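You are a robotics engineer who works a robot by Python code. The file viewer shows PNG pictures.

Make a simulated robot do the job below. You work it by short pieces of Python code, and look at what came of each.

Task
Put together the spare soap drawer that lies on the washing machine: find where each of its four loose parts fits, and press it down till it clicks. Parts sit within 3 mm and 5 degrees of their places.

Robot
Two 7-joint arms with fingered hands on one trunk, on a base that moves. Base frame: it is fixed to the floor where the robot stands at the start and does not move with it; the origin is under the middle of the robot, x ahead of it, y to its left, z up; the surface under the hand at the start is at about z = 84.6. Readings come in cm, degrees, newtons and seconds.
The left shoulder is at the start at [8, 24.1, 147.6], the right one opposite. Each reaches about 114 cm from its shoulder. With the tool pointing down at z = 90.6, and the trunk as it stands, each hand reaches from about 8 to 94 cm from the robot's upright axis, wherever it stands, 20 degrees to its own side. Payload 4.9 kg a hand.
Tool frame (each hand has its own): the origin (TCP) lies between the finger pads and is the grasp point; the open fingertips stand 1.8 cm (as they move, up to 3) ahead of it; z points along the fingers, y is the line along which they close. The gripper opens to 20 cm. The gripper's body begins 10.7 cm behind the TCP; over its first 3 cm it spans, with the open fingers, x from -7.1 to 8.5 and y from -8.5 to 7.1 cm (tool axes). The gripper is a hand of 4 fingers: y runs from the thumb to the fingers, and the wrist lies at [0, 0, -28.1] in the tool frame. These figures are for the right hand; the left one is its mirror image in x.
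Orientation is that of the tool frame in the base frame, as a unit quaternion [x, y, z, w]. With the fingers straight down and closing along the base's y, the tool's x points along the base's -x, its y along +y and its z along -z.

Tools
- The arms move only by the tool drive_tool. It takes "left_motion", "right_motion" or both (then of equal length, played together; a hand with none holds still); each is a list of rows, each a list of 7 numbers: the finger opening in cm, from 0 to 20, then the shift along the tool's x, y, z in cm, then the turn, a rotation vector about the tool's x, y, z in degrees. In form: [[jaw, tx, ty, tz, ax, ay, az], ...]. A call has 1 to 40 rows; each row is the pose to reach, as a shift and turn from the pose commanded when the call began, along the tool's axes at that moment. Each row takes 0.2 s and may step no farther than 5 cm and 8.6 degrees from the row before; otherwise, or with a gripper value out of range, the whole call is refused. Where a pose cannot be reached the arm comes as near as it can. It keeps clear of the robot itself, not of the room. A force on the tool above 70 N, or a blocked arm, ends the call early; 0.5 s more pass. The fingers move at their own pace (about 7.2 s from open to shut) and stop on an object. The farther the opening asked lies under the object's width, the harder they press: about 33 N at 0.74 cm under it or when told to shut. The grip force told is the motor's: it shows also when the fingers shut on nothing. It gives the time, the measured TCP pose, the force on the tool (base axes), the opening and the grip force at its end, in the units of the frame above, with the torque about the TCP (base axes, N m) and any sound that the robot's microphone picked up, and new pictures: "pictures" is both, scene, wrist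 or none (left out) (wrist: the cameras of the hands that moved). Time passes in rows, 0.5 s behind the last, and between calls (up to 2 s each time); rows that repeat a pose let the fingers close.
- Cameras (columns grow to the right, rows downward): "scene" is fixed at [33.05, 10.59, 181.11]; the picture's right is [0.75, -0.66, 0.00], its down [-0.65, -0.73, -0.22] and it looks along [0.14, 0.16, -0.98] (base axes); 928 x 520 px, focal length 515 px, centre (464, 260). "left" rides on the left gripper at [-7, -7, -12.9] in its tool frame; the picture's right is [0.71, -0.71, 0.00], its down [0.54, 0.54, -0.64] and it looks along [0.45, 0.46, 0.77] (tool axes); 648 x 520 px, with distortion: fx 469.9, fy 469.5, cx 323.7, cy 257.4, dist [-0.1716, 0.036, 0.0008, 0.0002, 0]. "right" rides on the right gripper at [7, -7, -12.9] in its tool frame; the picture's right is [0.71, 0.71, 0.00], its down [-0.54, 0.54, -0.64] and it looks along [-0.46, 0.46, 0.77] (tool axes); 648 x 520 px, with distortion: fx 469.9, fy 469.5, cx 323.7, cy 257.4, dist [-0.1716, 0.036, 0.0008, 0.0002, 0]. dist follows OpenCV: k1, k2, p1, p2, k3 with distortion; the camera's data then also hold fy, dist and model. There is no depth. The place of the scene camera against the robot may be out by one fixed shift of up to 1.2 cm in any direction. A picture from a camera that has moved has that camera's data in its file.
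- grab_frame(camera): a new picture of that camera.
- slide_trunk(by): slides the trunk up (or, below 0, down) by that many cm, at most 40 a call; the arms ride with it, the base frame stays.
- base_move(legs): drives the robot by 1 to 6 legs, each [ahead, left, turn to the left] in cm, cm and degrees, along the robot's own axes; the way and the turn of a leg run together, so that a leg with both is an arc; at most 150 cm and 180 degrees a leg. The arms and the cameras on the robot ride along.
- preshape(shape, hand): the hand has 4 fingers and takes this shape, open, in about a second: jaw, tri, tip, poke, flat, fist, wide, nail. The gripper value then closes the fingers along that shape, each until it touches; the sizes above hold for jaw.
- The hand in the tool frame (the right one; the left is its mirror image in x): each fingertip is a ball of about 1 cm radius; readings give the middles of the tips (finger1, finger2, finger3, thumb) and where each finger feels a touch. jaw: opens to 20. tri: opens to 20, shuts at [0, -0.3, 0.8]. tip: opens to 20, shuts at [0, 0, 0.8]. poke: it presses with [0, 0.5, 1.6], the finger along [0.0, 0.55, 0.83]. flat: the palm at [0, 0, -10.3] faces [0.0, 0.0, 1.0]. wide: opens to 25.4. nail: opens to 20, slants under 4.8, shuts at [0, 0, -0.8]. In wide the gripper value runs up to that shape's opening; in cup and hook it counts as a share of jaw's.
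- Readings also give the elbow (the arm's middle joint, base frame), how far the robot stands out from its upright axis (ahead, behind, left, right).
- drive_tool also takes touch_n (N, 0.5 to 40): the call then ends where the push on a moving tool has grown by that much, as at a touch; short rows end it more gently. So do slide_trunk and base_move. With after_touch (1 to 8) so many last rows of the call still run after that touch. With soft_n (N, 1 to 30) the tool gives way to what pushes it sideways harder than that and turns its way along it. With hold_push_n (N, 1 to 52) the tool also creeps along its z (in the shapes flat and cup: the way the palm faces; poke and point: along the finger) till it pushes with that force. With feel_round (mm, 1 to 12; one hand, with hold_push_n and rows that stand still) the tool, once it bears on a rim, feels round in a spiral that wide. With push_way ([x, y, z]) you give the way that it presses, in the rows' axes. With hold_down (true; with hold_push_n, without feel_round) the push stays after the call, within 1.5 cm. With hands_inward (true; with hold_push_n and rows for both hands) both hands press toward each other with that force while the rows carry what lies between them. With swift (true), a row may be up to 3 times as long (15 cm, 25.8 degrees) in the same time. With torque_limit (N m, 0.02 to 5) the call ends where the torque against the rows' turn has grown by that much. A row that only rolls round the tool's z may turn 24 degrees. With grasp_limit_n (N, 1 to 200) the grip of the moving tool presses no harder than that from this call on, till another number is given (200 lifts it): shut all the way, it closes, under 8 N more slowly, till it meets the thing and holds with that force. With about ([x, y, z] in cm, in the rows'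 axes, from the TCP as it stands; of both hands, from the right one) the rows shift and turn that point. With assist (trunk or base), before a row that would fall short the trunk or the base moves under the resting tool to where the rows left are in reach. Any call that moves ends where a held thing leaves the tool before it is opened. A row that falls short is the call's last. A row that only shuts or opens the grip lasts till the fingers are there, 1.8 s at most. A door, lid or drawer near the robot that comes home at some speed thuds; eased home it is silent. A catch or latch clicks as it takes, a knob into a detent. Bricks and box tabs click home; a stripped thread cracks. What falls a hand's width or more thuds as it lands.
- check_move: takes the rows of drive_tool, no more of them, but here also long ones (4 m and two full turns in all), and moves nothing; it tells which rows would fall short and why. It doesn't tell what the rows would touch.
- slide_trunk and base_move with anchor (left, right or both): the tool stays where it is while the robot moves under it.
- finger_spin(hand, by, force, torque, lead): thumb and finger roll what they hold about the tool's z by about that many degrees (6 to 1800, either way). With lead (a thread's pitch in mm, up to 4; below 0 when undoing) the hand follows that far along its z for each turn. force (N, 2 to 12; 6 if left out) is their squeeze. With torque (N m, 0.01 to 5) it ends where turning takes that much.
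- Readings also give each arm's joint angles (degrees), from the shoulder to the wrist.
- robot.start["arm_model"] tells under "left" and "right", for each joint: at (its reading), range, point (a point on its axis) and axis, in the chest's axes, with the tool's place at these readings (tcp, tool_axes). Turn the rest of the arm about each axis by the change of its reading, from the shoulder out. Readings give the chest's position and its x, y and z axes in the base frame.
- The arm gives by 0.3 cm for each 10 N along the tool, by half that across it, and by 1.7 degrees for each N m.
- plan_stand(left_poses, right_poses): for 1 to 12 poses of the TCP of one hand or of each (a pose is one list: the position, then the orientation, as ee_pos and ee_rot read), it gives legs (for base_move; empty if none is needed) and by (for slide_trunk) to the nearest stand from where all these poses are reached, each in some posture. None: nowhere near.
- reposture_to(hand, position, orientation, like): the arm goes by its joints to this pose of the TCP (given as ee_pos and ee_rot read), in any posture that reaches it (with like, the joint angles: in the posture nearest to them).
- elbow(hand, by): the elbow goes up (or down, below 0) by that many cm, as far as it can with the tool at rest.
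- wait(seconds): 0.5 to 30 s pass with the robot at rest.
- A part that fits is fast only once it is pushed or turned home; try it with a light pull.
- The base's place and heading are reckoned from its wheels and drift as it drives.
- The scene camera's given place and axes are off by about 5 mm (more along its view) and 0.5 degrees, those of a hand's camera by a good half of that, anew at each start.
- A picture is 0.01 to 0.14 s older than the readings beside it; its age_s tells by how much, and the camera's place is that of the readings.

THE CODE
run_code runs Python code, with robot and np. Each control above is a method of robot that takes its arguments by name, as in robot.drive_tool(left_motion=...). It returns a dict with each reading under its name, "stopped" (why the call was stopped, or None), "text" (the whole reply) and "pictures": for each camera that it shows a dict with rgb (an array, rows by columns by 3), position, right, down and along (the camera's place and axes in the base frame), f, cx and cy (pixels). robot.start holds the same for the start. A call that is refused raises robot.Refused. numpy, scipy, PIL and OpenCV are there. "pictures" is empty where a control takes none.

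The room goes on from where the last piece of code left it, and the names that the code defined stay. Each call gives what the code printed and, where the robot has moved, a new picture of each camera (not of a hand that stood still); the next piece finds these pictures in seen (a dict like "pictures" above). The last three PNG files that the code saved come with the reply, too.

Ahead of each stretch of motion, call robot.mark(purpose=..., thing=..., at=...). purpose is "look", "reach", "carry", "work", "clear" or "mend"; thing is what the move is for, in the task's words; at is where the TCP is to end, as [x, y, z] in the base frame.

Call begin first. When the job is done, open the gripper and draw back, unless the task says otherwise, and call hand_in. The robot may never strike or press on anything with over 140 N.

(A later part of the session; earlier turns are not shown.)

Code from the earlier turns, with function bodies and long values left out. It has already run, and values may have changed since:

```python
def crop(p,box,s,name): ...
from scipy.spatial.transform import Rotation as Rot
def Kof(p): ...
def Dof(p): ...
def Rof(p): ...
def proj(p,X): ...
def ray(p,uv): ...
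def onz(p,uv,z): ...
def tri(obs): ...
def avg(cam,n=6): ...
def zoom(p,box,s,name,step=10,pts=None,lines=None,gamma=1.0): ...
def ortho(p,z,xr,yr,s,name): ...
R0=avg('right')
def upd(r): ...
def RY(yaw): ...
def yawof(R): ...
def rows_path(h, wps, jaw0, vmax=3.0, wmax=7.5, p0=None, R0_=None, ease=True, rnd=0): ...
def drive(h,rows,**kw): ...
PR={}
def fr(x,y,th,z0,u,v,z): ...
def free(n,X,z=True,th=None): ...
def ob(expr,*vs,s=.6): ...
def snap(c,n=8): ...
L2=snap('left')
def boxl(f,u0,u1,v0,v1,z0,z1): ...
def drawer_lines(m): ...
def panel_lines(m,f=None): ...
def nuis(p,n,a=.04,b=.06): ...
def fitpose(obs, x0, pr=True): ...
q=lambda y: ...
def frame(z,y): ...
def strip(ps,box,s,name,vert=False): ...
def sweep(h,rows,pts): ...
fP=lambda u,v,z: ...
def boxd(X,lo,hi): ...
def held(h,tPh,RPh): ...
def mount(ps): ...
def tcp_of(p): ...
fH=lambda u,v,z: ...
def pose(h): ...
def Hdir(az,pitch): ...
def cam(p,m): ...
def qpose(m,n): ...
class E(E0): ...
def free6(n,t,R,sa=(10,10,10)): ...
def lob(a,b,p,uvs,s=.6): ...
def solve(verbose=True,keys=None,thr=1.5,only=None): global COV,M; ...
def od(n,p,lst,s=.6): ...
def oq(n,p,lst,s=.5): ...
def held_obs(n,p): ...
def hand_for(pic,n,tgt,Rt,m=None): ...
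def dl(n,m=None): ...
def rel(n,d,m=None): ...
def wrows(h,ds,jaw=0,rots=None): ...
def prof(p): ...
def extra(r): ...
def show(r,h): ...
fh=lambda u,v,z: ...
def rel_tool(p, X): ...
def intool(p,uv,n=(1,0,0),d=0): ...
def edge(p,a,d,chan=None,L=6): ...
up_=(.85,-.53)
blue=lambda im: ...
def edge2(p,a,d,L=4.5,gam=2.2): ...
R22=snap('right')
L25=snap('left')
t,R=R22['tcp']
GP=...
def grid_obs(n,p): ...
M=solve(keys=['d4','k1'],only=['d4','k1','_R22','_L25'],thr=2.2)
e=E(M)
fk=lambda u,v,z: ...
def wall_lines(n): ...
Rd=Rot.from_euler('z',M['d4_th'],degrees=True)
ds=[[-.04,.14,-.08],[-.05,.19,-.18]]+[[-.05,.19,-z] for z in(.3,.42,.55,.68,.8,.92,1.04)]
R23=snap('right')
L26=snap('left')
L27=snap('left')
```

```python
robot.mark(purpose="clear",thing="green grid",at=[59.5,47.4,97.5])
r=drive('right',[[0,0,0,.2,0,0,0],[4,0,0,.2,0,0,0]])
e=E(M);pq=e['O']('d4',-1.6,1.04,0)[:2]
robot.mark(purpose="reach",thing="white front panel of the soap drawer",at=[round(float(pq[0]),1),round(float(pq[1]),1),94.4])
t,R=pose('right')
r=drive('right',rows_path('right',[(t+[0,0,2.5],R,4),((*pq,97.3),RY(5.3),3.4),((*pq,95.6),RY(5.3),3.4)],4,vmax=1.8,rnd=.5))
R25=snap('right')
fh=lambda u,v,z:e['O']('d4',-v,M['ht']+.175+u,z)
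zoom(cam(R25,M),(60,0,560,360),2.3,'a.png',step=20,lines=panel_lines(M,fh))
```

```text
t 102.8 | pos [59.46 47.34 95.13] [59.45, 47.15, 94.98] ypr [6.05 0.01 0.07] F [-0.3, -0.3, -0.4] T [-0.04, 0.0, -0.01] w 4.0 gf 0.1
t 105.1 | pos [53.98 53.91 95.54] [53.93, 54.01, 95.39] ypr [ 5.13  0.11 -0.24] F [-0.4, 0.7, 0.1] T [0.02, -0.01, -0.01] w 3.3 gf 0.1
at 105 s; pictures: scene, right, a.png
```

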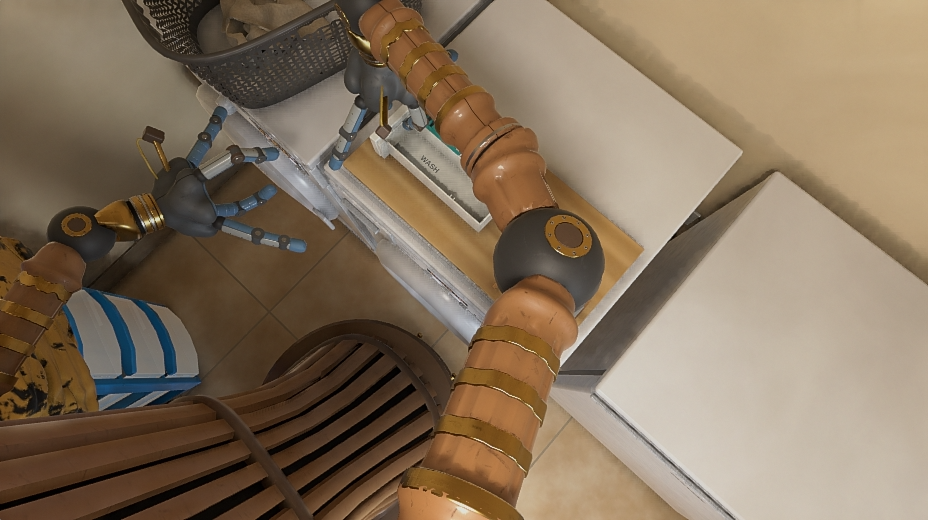

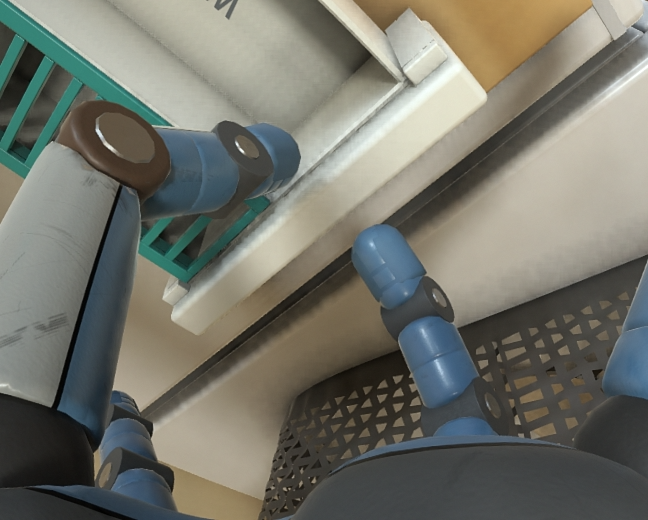

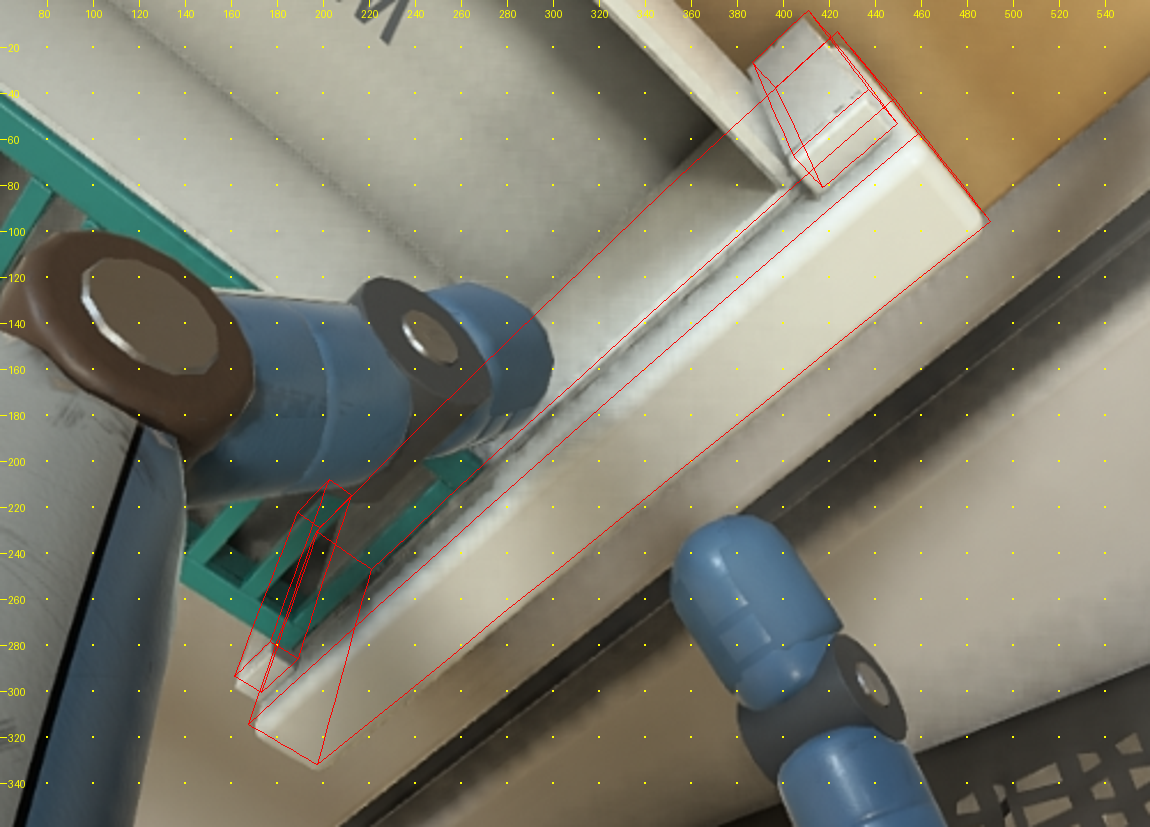

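```python
ht,hl,Hp,co,ci,cd,ch=[M[k] for k in'ht hl Hp co ci cd ch'.split()]
c=cam(R25,M)
o_=[((-ht-cd,co,0),(409.5,8)),((-ht,ci,ch),(415.5,85.5)),((-ht,co,ch),(448,57)),((-ht-cd,-co,ch),(162,299)),((ht,-hl,Hp),(198.5,336)),((ht,hl,Hp),(489,99.5))]
tq,Rq=fitpose([(c,np.array(a),np.array(b)) for a,b in o_],np.r_[fh(0,0,0),Rot.from_euler('z',95.6,degrees=True).as_rotvec()])
t,R=R25['tcp'];top=R.inv().apply(tq+Rq.apply([0,1.6,Hp])-t);print(top,Rq.as_euler('ZYX',degrees=True))
dz=float(top[2]-.55);dy=float(top[1]);assert .8<dz<1.5 and abs(dy)<.4
robot.mark(purpose="work",thing="white front panel, light pull to check it",at=[54,54,94.5])
r=drive('right',[[2.6,0,dy,dz*k,0,0,0] for k in(.4,.75,1)],touch_n=3)
r=drive('right',[[0,0,0,0,0,0,0]]*2,grasp_limit_n=12)
L28=snap('left')
r=drive('right',[[0,0,0,-z,0,0,0] for z in (.12,.25,.25,.25,.25)])
L29=snap('left')
strip([L28,L29],(330,0,540,130),4.2,'b.png',vert=True)
for p in(L28,L29): print('panel bottom',edge(p,(357,89),up_),'drawer bottom',edge(p,(395,102),up_),'grid rail',edge(p,(472,31),up_))
```

```text
res [-0.1 -0.2  0.3 -0.2 -0.   0.2  0.2 -0.7 -0.1  0.8 -0.3  0.1] sd [0.02 0.02 0.04] [0.31 0.2  0.12]
[0.04 0.14 1.74] [96.04 -0.25 -0.17]
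t 106.2 | pos [53.82 54.14 94.29] [53.83, 53.94, 94.24] ypr [ 5.24  0.13 -0.07] F [-0.8, 0.7, -1.6] T [-0.02, -0.01, -0.03] w 2.71 gf 0.1
   > right_touch: [-, [0.02, 0.76, 0.41], -, [0.01, -1.0, 0.46]]
t 107.5 | pos [53.83 54.12 94.3 ] [53.84, 53.94, 94.24] ypr [ 5.23  0.12 -0.07] F [-0.4, 0.7, -0.2] T [-0.02, -0.01, 0.0] w 2.45 gf 12.2
   > right_mean force: [0.07, 0.25, 0.13]
   > right_touch: [-, [0.04, 0.78, 0.54], -, [0.08, -1.01, 0.51]]
t 108.7 | pos [53.81 53.98 94.43] [53.83, 53.93, 94.23] ypr [ 5.08  0.14 -0.15] F [-0.3, 0.4, -0.4] T [0.02, 0.03, -0.02] w 2.42 gf 11.7
   > right_mean force: [-0.01, -0.21, -1.06]
   > right_touch: [-, [0.05, 0.79, 0.54], -, [0.03, -0.95, 0.44]]
panel bottom 0.5 drawer bottom 0.05 grid rail -1.5
panel bottom 2.41 drawer bottom 0.95 grid rail -0.18
at 109 s; pictures: scene, right, b.png
```

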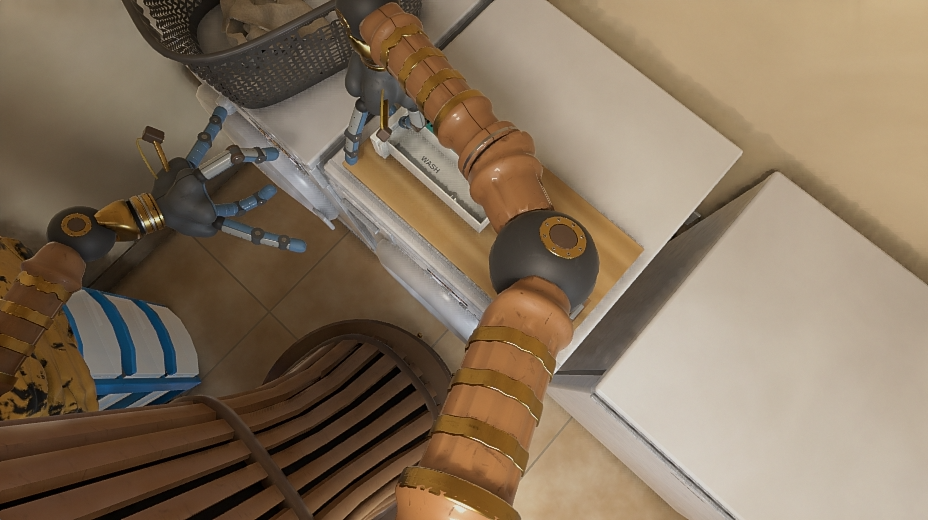

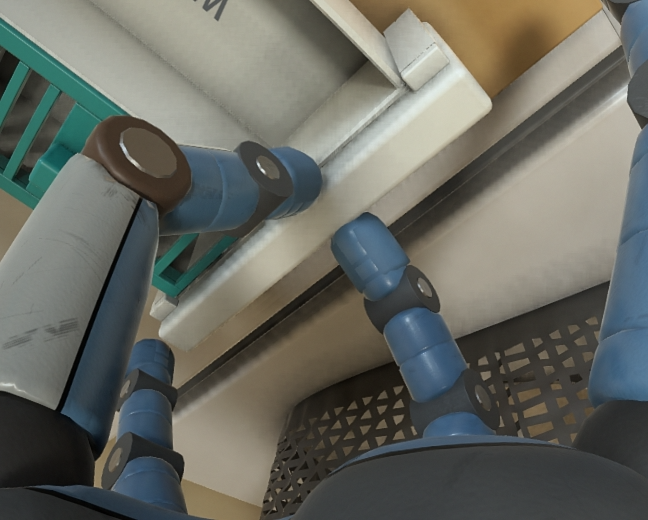

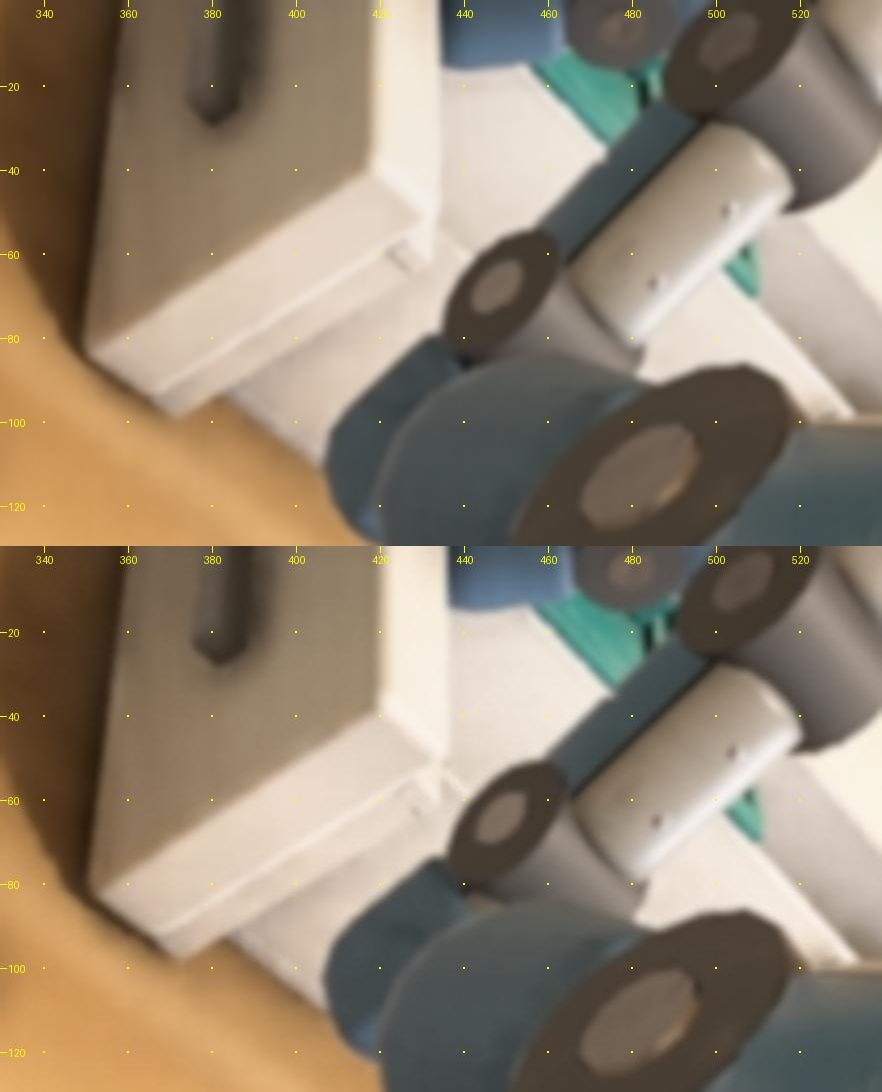

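```python
robot.mark(purpose="clear",thing="white front panel of the soap drawer",at=[53.9,54,98])
r=drive('right',[[0,0,0,.25,0,0,0],[3.4,0,0,.25,0,0,0]])
robot.mark(purpose="reach",thing="grey divider",at=[53.6,6.4,93.6])
t,R=pose('right');dp=np.array([M['div_x'],M['div_y'],0])
r=drive('right',rows_path('right',[(t+[0,0,4.3],R,3.4),(dp+[0,3,99],RY(6.7),3.4),(dp+[0,0,97.3],RY(6.7),3.4)],3.4,vmax=3,rnd=.5))
R26=snap('right');S14=snap('scene')
zoom(R26,(190,30,470,270),4.2,'a.png')
```

```text
t 110.2 | pos [53.83 54.   94.33] [53.85, 53.98, 94.3] ypr [ 5.12  0.11 -0.25] F [0.4, 0.2, 0.5] T [-0.02, 0.01, 0.02] w 3.36 gf 0.1
t 115.3 | pos [53.88  6.38 97.  ] [53.81, 6.3, 96.92] ypr [6.8  0.03 0.16] F [0.1, -0.5, -0.1] T [0.01, 0.01, -0.01] w 3.35 gf 0.1
at 115 s; pictures: scene, right, a.png
```

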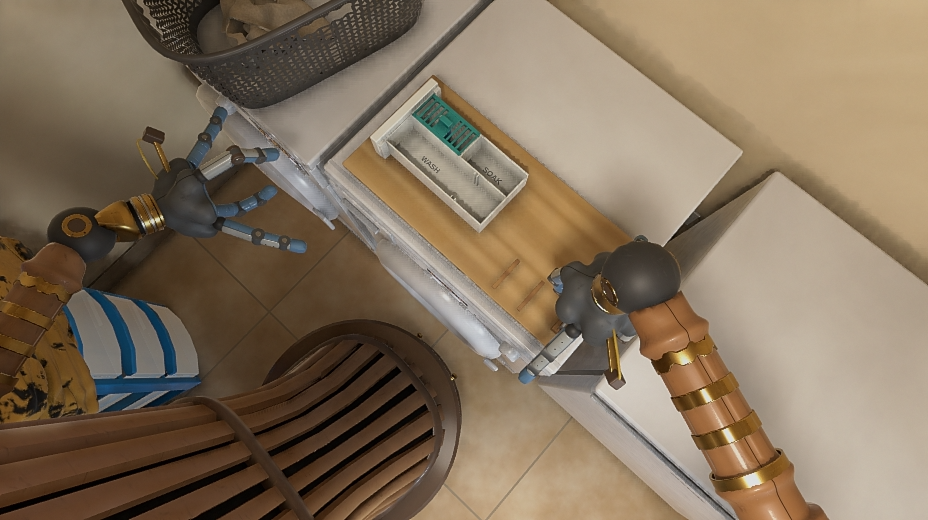

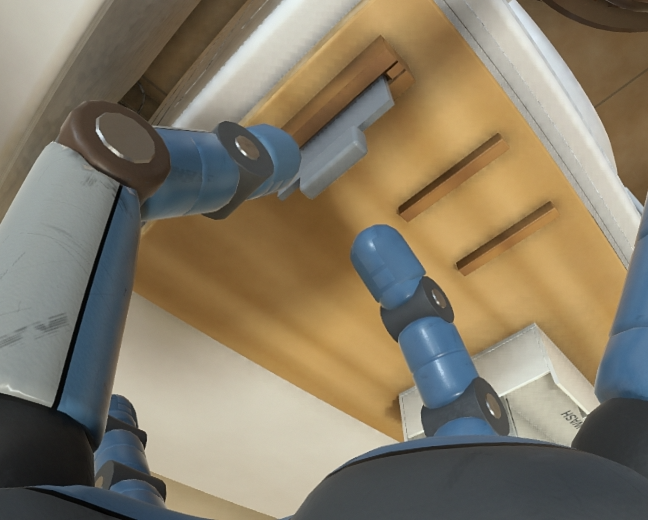

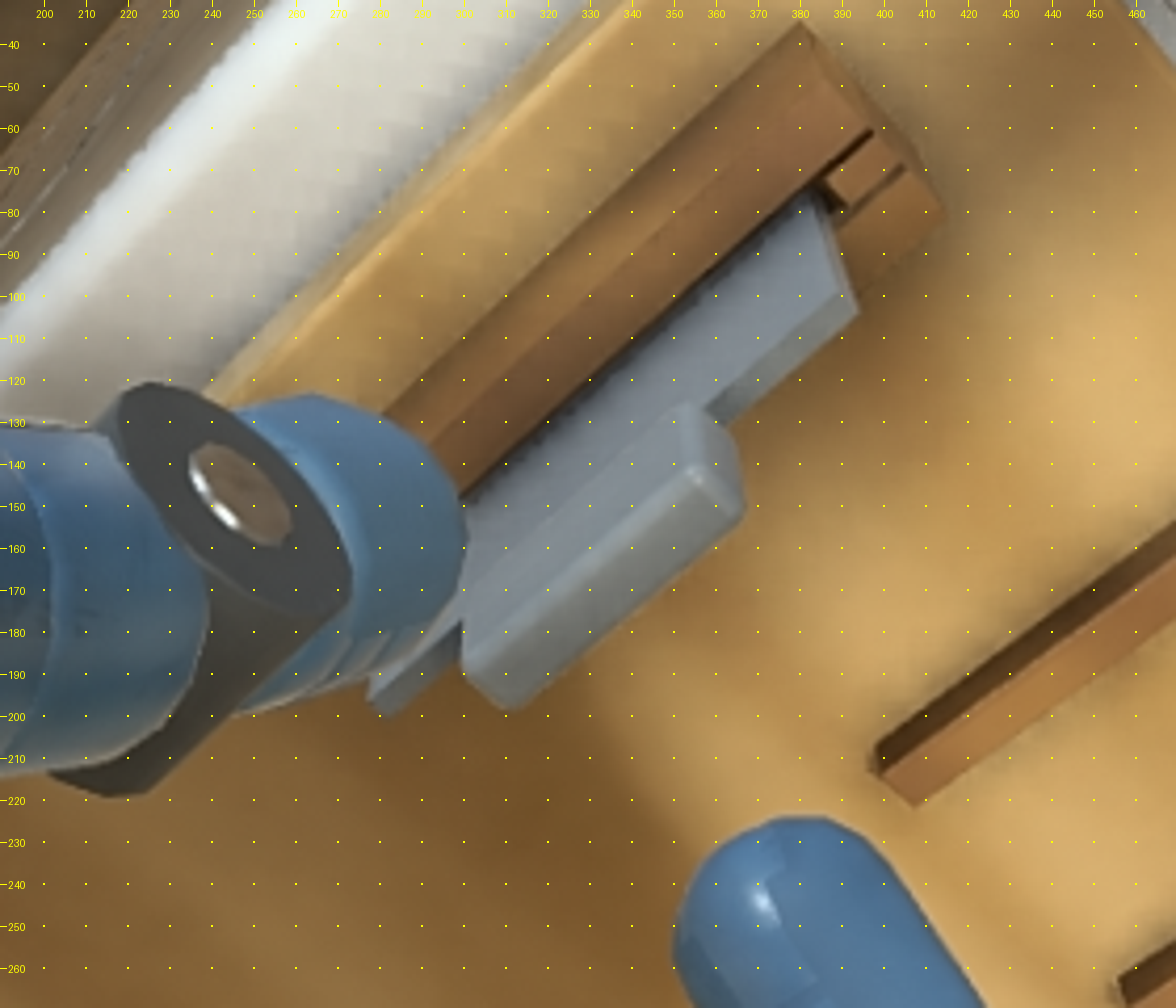

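```python
nuis(R26,'R26',.12,.1)
PR.update(dvl=(3.25,.5),dvt=(.18,.1),dvz=(5,1),dvtl=(1.7,.5),dvtt=(.45,.2))
od('div',R26,[('-dvl,-dvt,dvz',(389,98)),('-dvl,dvt,dvz',(394.2,103.3)),('dvl,-dvt,dvz',(276.3,196)),('dvl,dvt,dvz',(282,200.5))])
od('div',R26,[('0,0,dtz',(333,169.7)),('-dvtl,dvtt,dtz',(368,151.5)),('dvtl,dvtt,dtz',(311,199.5)),('dvtl,-dvtt,dtz',(298.5,189.5))],s=1)
od('div',R0,[('dvl,dvt,dvz',(487.5,61.5)),('dvtl,dvtt,dtz',(512.5,53)),('-dvtl,dvtt,dtz',(544.5,21))],s=1)
od('div',L2,[('dvl,-dvt,dvz',(119,421)),('dvtl,-dvtt,dtz',(97.5,429))],s=1)
M=solve(keys=['div','dv','dtz','_R26'],only=['div','dv','dtz','_R26'],thr=2.2)
e=E(M)
for a in((0,0,M['dtz']),(3,0,M['dvz']),(-3,0,M['dvz'])): print(a,rel_tool(R26,e['O']('div',*a)))
print('slot span',M['um']+M['hw']-2*M['wt'])
```

```text
res O('d2',um,vc,H) L5 [93. 84.] [ 1.77 -2.8 ]
  res O('d2',-wing,0,0) L14 [369.5  89.5] [-2.36  1.46]
  res Q('h6',ht,hl,0) L15 [414.5  45.5] [-0.3  -2.62]
  res O('d4',um,vc,H) R22 [253.3  10.3] [ 2.63 -1.24]
  lres O('d3',um,0,H)-O('d3',um,-Ld,H) R14 [-1.23 -3.41]
cost 235.3 641
div_x=53.65±0.03; div_y=6.37±0.04; div_th=6.57±0.25; dtz=6.46±0.05; _R26t0=-0.10±0.05; _R26r0=0.03±0.10; _R26t1=0.19±0.05; _R26r1=0.01±0.10; _R26t2=0.01±0.11; _R26r2=-0.00±0.10; dvl=3.27±0.02; dvt=0.16±0.01; dvz=4.92±0.06; dvtl=1.56±0.02; dvtt=0.35±0.02
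(0, 0, np.float64(6.45652116646189)) [ 0.42 -0.03  3.46]
(3, 0, np.float64(4.923825115648996)) [-2.58 -0.04  4.99]
(-3, 0, np.float64(4.923825115648996)) [ 3.42 -0.02  4.99]
slot span 6.650348982020074
at 115 s; pictures: none, as the robot has not moved
```

```python
r=drive('right',[[2,.42*min(1,k*1.6),-.03,3.42*k,0,0,.15*k] for k in(.2,.55,.85,1)])
r=drive('right',[[0,0,0,0,0,0,0]]*2,grasp_limit_n=20)
print(r['right_fingertips'])
R27=snap('right')
zoom(R27,(190,50,470,290),4.2,'a.png')
```

```text
t 116.6 | pos [53.25  6.5  93.85] [53.28, 6.4, 93.69] ypr [6.68 0.07 0.24] F [-0.6, -0.5, -0.1] T [-0.03, 0.01, -0.02] w 2.16 gf 9.4
   > right_touch: [-, [0.03, 0.34, 0.34], -, [0.03, -0.49, 0.42]]
t 117.5 | pos [53.26  6.49 93.88] [53.28, 6.39, 93.72] ypr [6.69 0.03 0.22] F [0.1, -0.9, 0.0] T [-0.03, 0.03, 0.02] w 1.97 gf 20.0
   > right_mean force: [-0.08, 0.03, 0.05]
   > right_touch: [-, [-0.09, 0.41, 0.26], -, [-0.01, -0.39, 0.39]]
[[12.9, -0.01, 0.02], [0.04, 1.08, 0.24], [-12.62, 0.06, 0.14], [-0.02, -1.1, 0.34]]
at 117 s; pictures: scene, right, a.png
```

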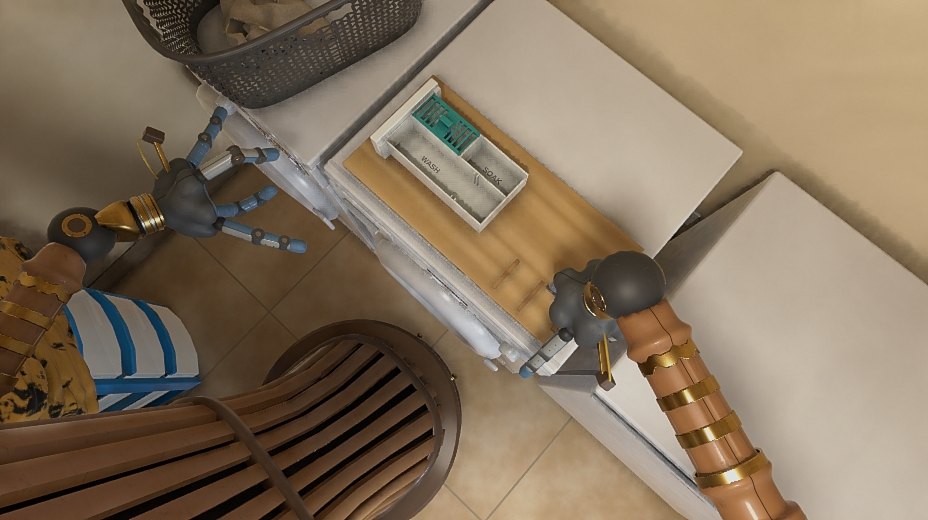

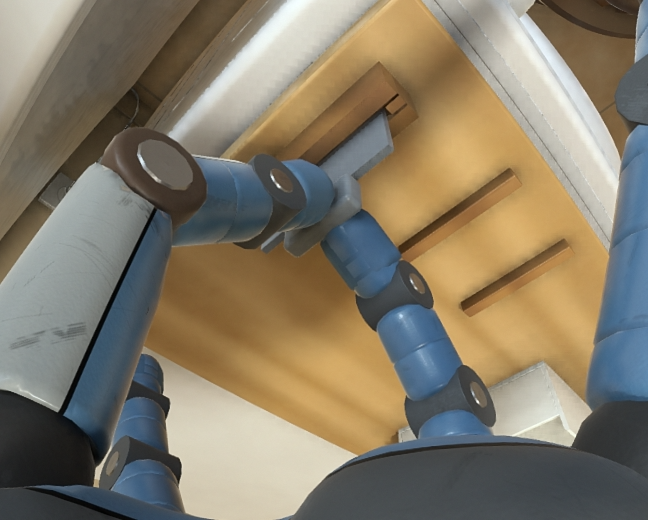

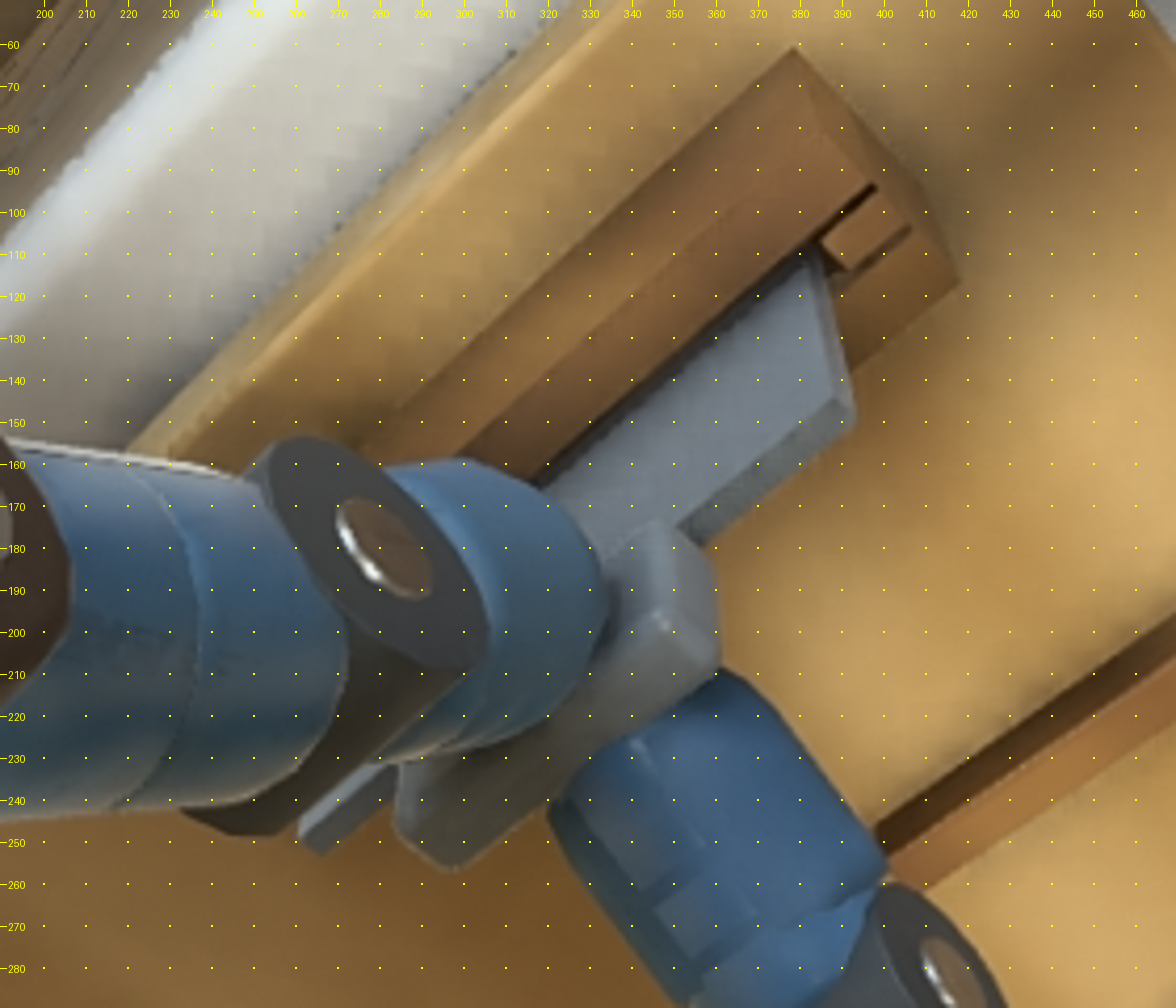

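```python
dvl,dvt,dvz,dtz=[M[k] for k in('dvl','dvt','dvz','dtz')]
c=cam(R27,M);t,R=R27['tcp']
o_=[((-dvl,-dvt,dvz),(389,143.5)),((-dvl,dvt,dvz),(394,150.5)),((dvl,-dvt,dvz),(260,248.3)),((dvl,dvt,dvz),(266.3,253.3)),((0,0,dtz),(322.5,226.7)),((-dvl,-dvt,2.4),(382,110))]
tq,Rq=fitpose([(c,np.array(a),np.array(b)) for a,b in o_[:5]],np.r_[e['O']('div',0,0,0),0,0,.11])
print(R.inv().apply(tq+Rq.apply([0,0,dtz])-t),Rq.as_euler('ZYX',degrees=True),intool(R27,(322.5,226.7),(0,1,0),0.0))
```

```text
res [-0.4  0.4  0.5 -0.3  0.1  0.2 -0.1 -0.2 -0.  -0.1] sd [0.06 0.08 0.06] [0.8  0.49 0.28]
[-0.09 -0.01  0.27] [ 5.32 -1.36  0.66] [-0.09  0.    0.29]
at 117 s; pictures: none, as the robot has not moved
```

```python
robot.mark(purpose="mend",thing="grey divider, gripped too shallow",at=[53.3,6.45,93.3])
r=drive('right',[[3.3,0,0,0,0,0,0],[3.3,-.04,0,.27,0,0,0],[3.3,-.08,0,.52,0,0,0]])
r=drive('right',[[0,0,0,0,0,0,0]]*2,grasp_limit_n=20)
print(r['right_fingertips'])
R28=snap('right')
zoom(R28,(190,50,470,290),4.2,'a.png')
```

```text
t 119.4 | pos [53.32  6.53 93.16] [53.3, 6.61, 93.2] ypr [6.75 0.04 0.25] F [0.0, -0.7, -0.7] T [0.01, 0.01, 0.0] w 3.3 gf 0.1
t 121.5 | pos [53.31  6.53 93.16] [53.3, 6.61, 93.21] ypr [6.73 0.03 0.25] F [0.2, -0.4, 0.2] T [0.02, 0.01, 0.02] w 0.29 gf 19.4
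   > right_mean force: [0.14, 0.26, 0.29]
   > right_touch: [-, [0.03, 0.37, 0.74], -, [0.03, -0.4, 0.81]]
[[12.73, 0.01, 0.08], [0.02, 0.96, 0.87], [-12.82, 0.02, -0.09], [-0.03, -1.17, 0.82]]
at 121 s; pictures: scene, right, a.png
```

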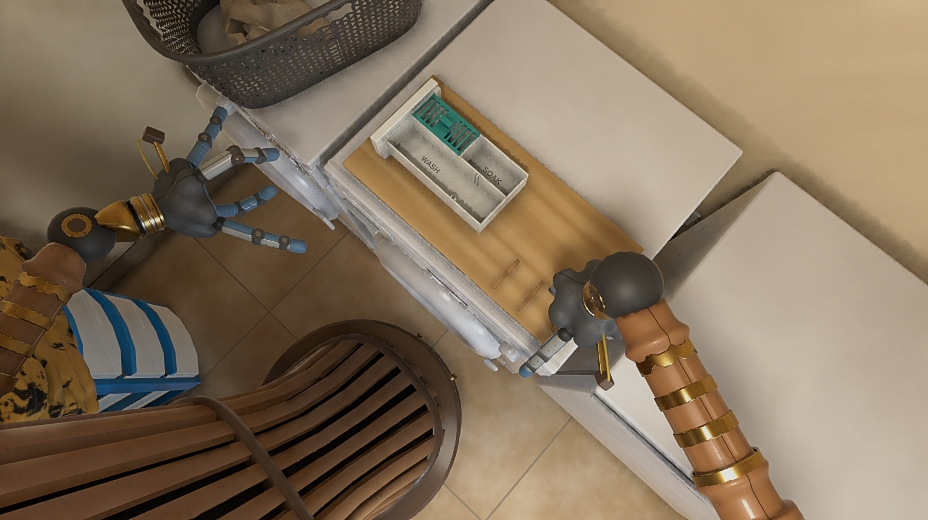

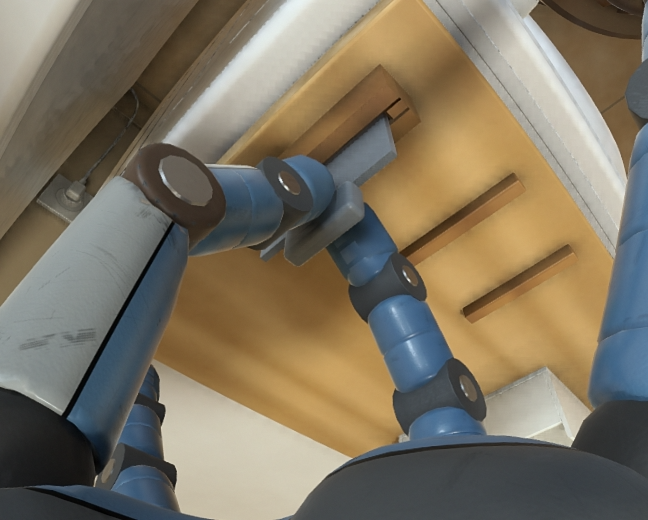

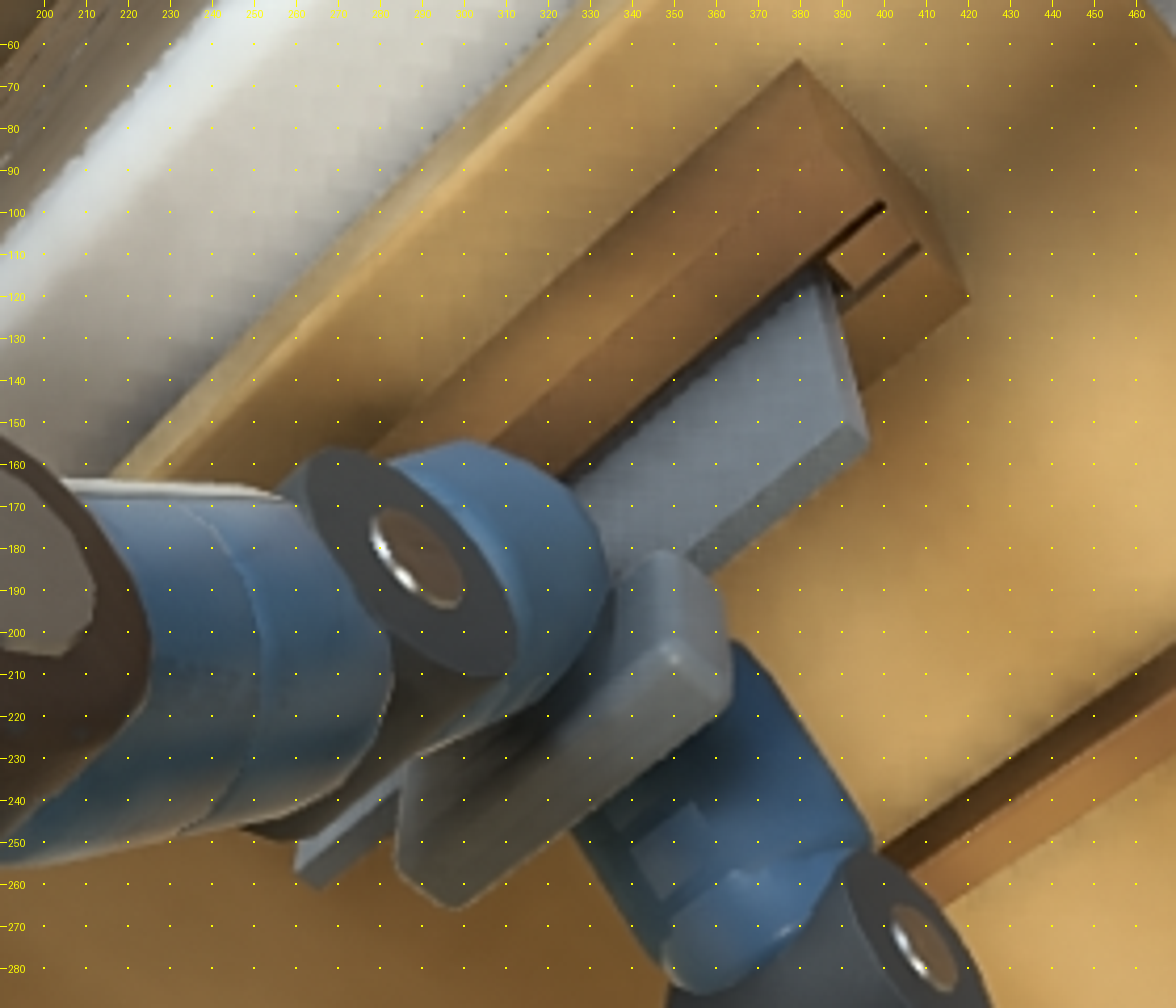

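```python
e=E(M);sp=e['O']('d4',(M['um']-M['hw'])/2,M['vs'],0)[:2];print(sp)
robot.mark(purpose="carry",thing="grey divider",at=[round(float(sp[0]),1),round(float(sp[1]),1),93.6])
t,R=pose('right')
r=drive('right',rows_path('right',[(t+[0,0,4.5],R,0),(t+[0,2,7.5],R,0),((sp[0],sp[1]-1.5,100.8),RY(6.5),0),((*sp,99.5),RY(6.5),0)],0,vmax=2,rnd=.5))
R29=snap('right');L30=snap('left');S15=snap('scene')
zoom(R29,(320,40,440,170),8,'a.png')
zoom(cam(R29,M),(0,0,648,400),2,'b.png',step=20,lines=wall_lines('d4'))
zoom(S14,(425,145,540,240),9,'c.png')
```

```text
[54.25 36.12]
t 126.7 | pos [54.27 36.04 99.53] [54.31, 35.85, 99.33] ypr [6.74 0.02 0.11] F [0.2, -0.5, 0.1] T [0.04, 0.01, 0.04] w 0.29 gf 20.2
   > right_touch: [-, [-0.07, 0.52, 0.8], -, [-0.02, -0.36, 0.8]]
at 127 s; pictures: scene, right, a.png, b.png, c.png
```

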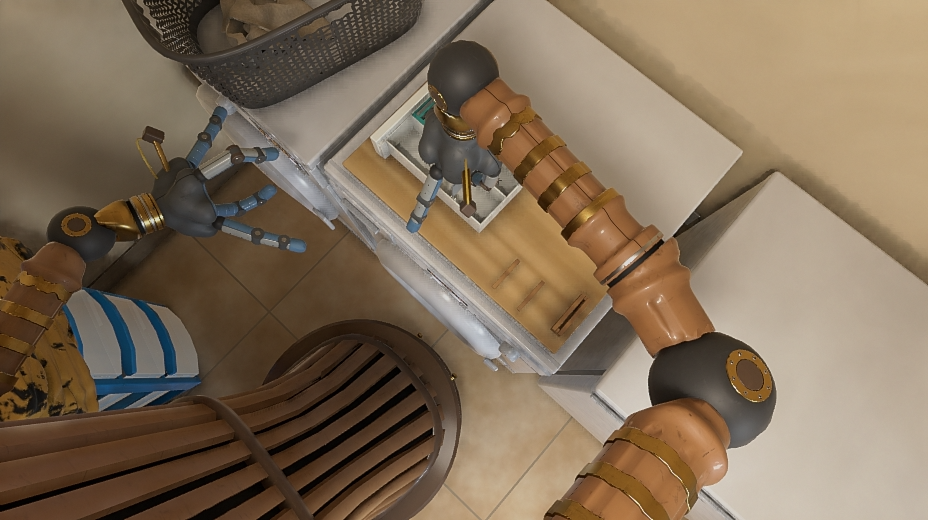

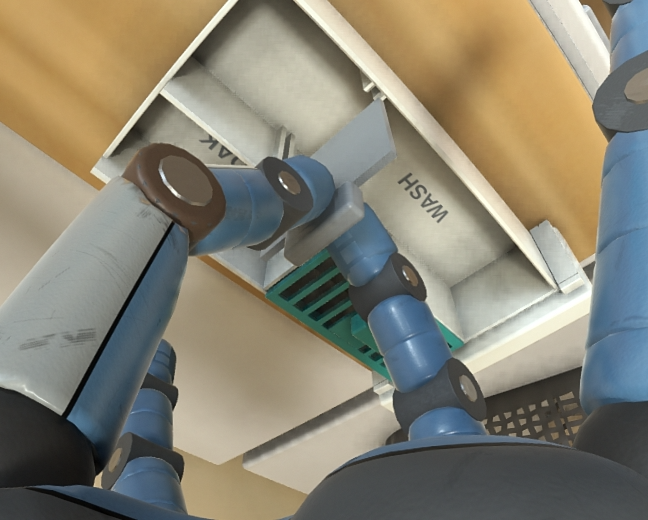

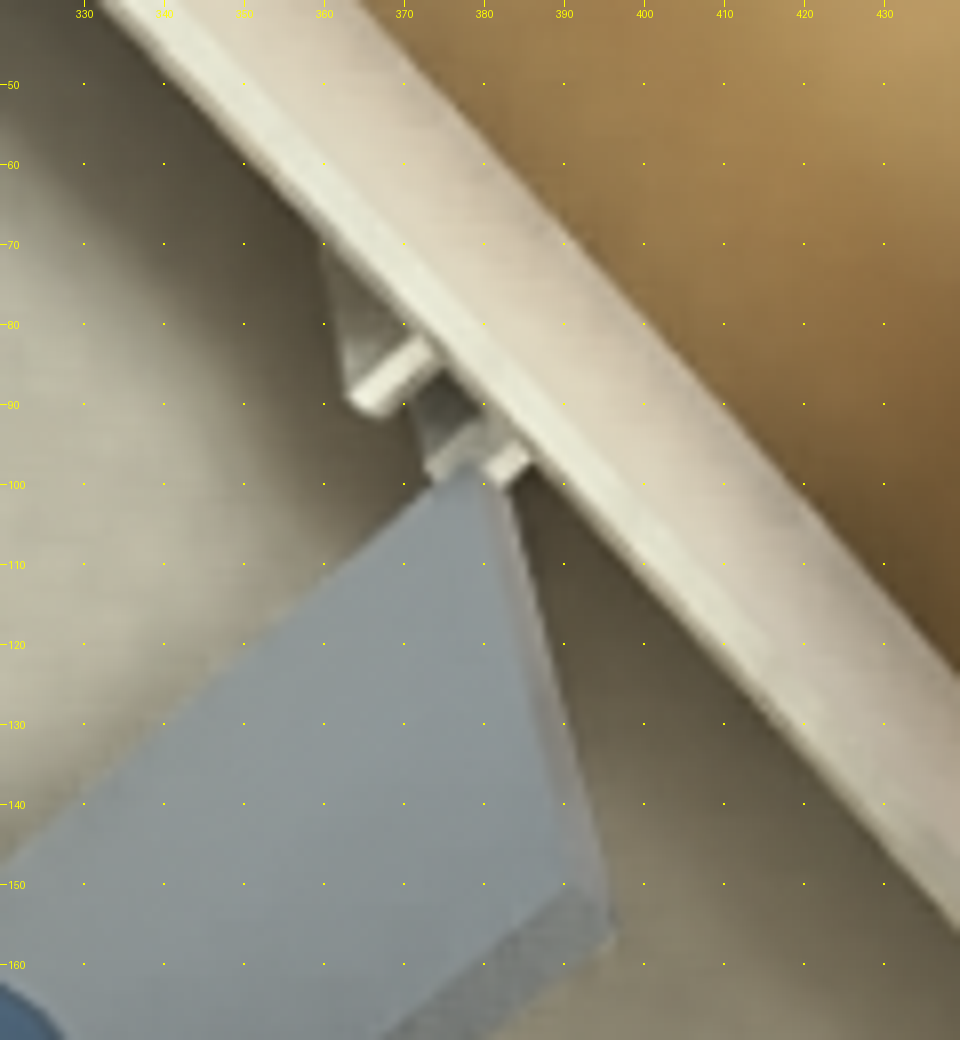

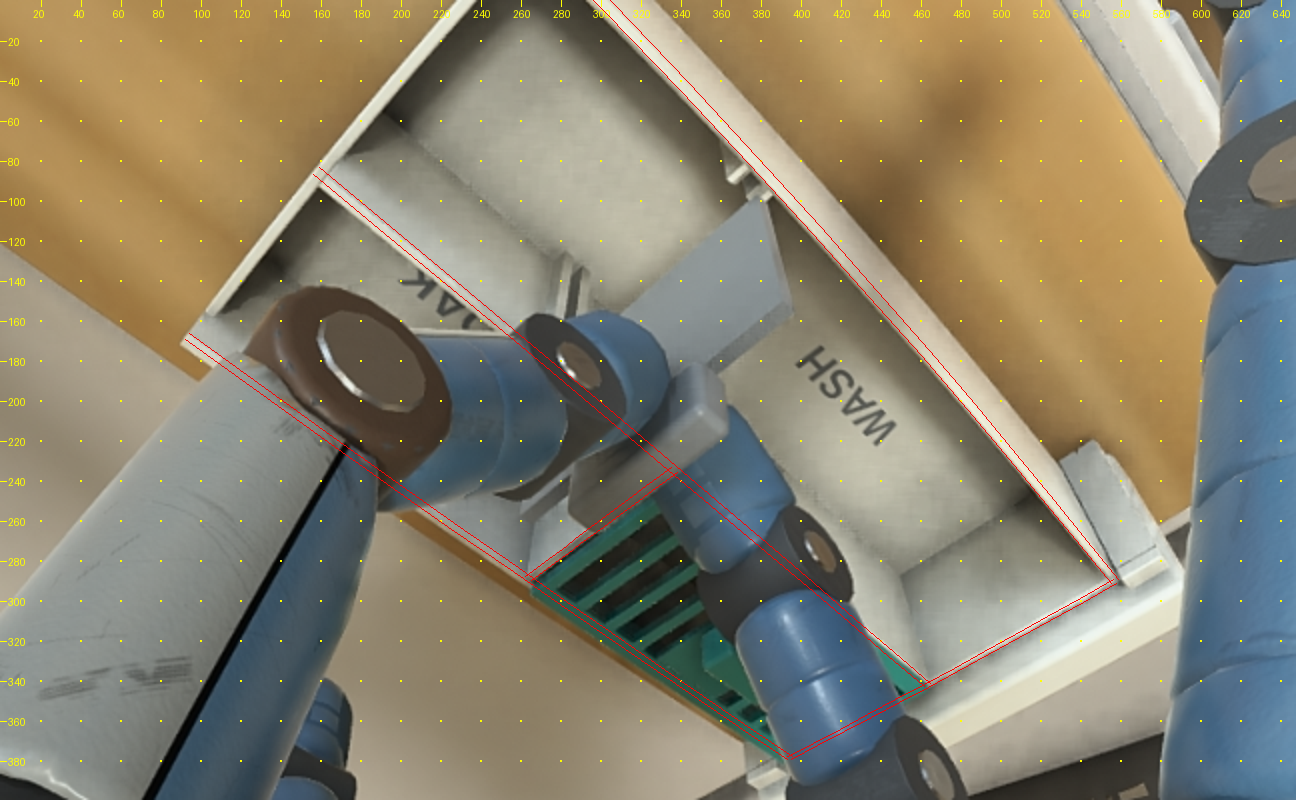

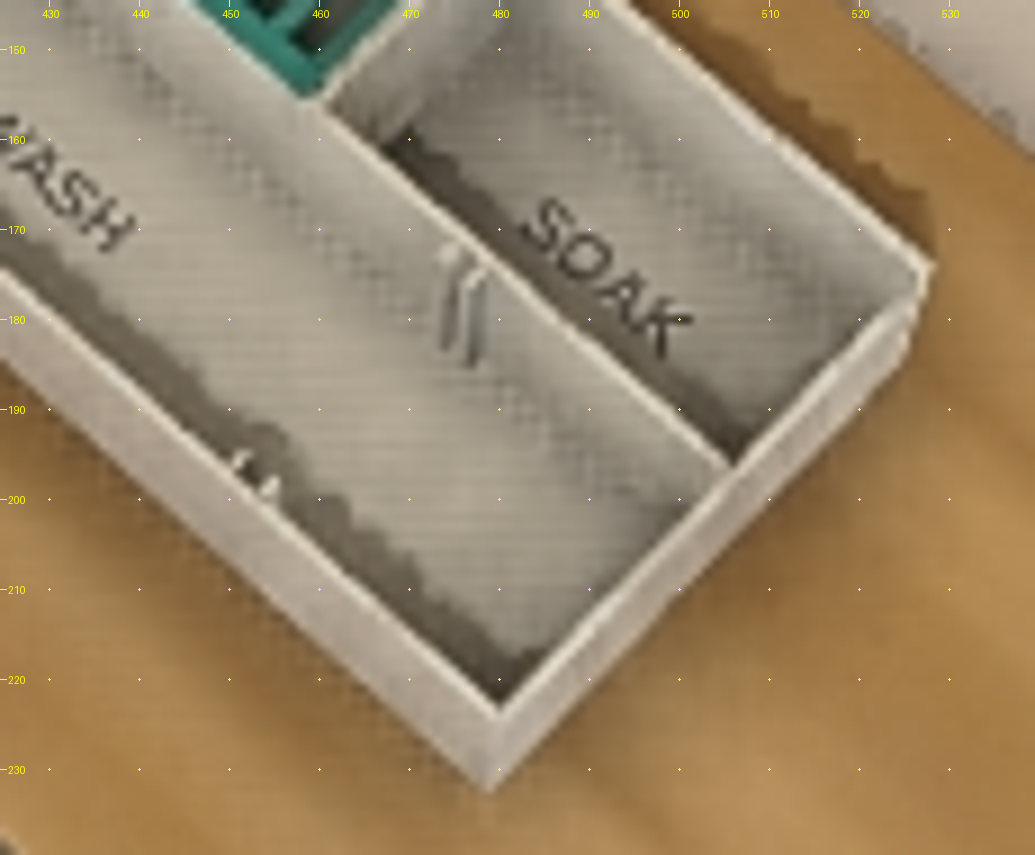

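```python
zoom(L30,(470,20,648,180),6,'a.png')
zoom(R29,(240,115,370,275),6.5,'b.png')
zoom(R29,(70,60,200,185),6,'c.png')
```

```text
at 127 s; pictures: a.png, b.png, c.png
```

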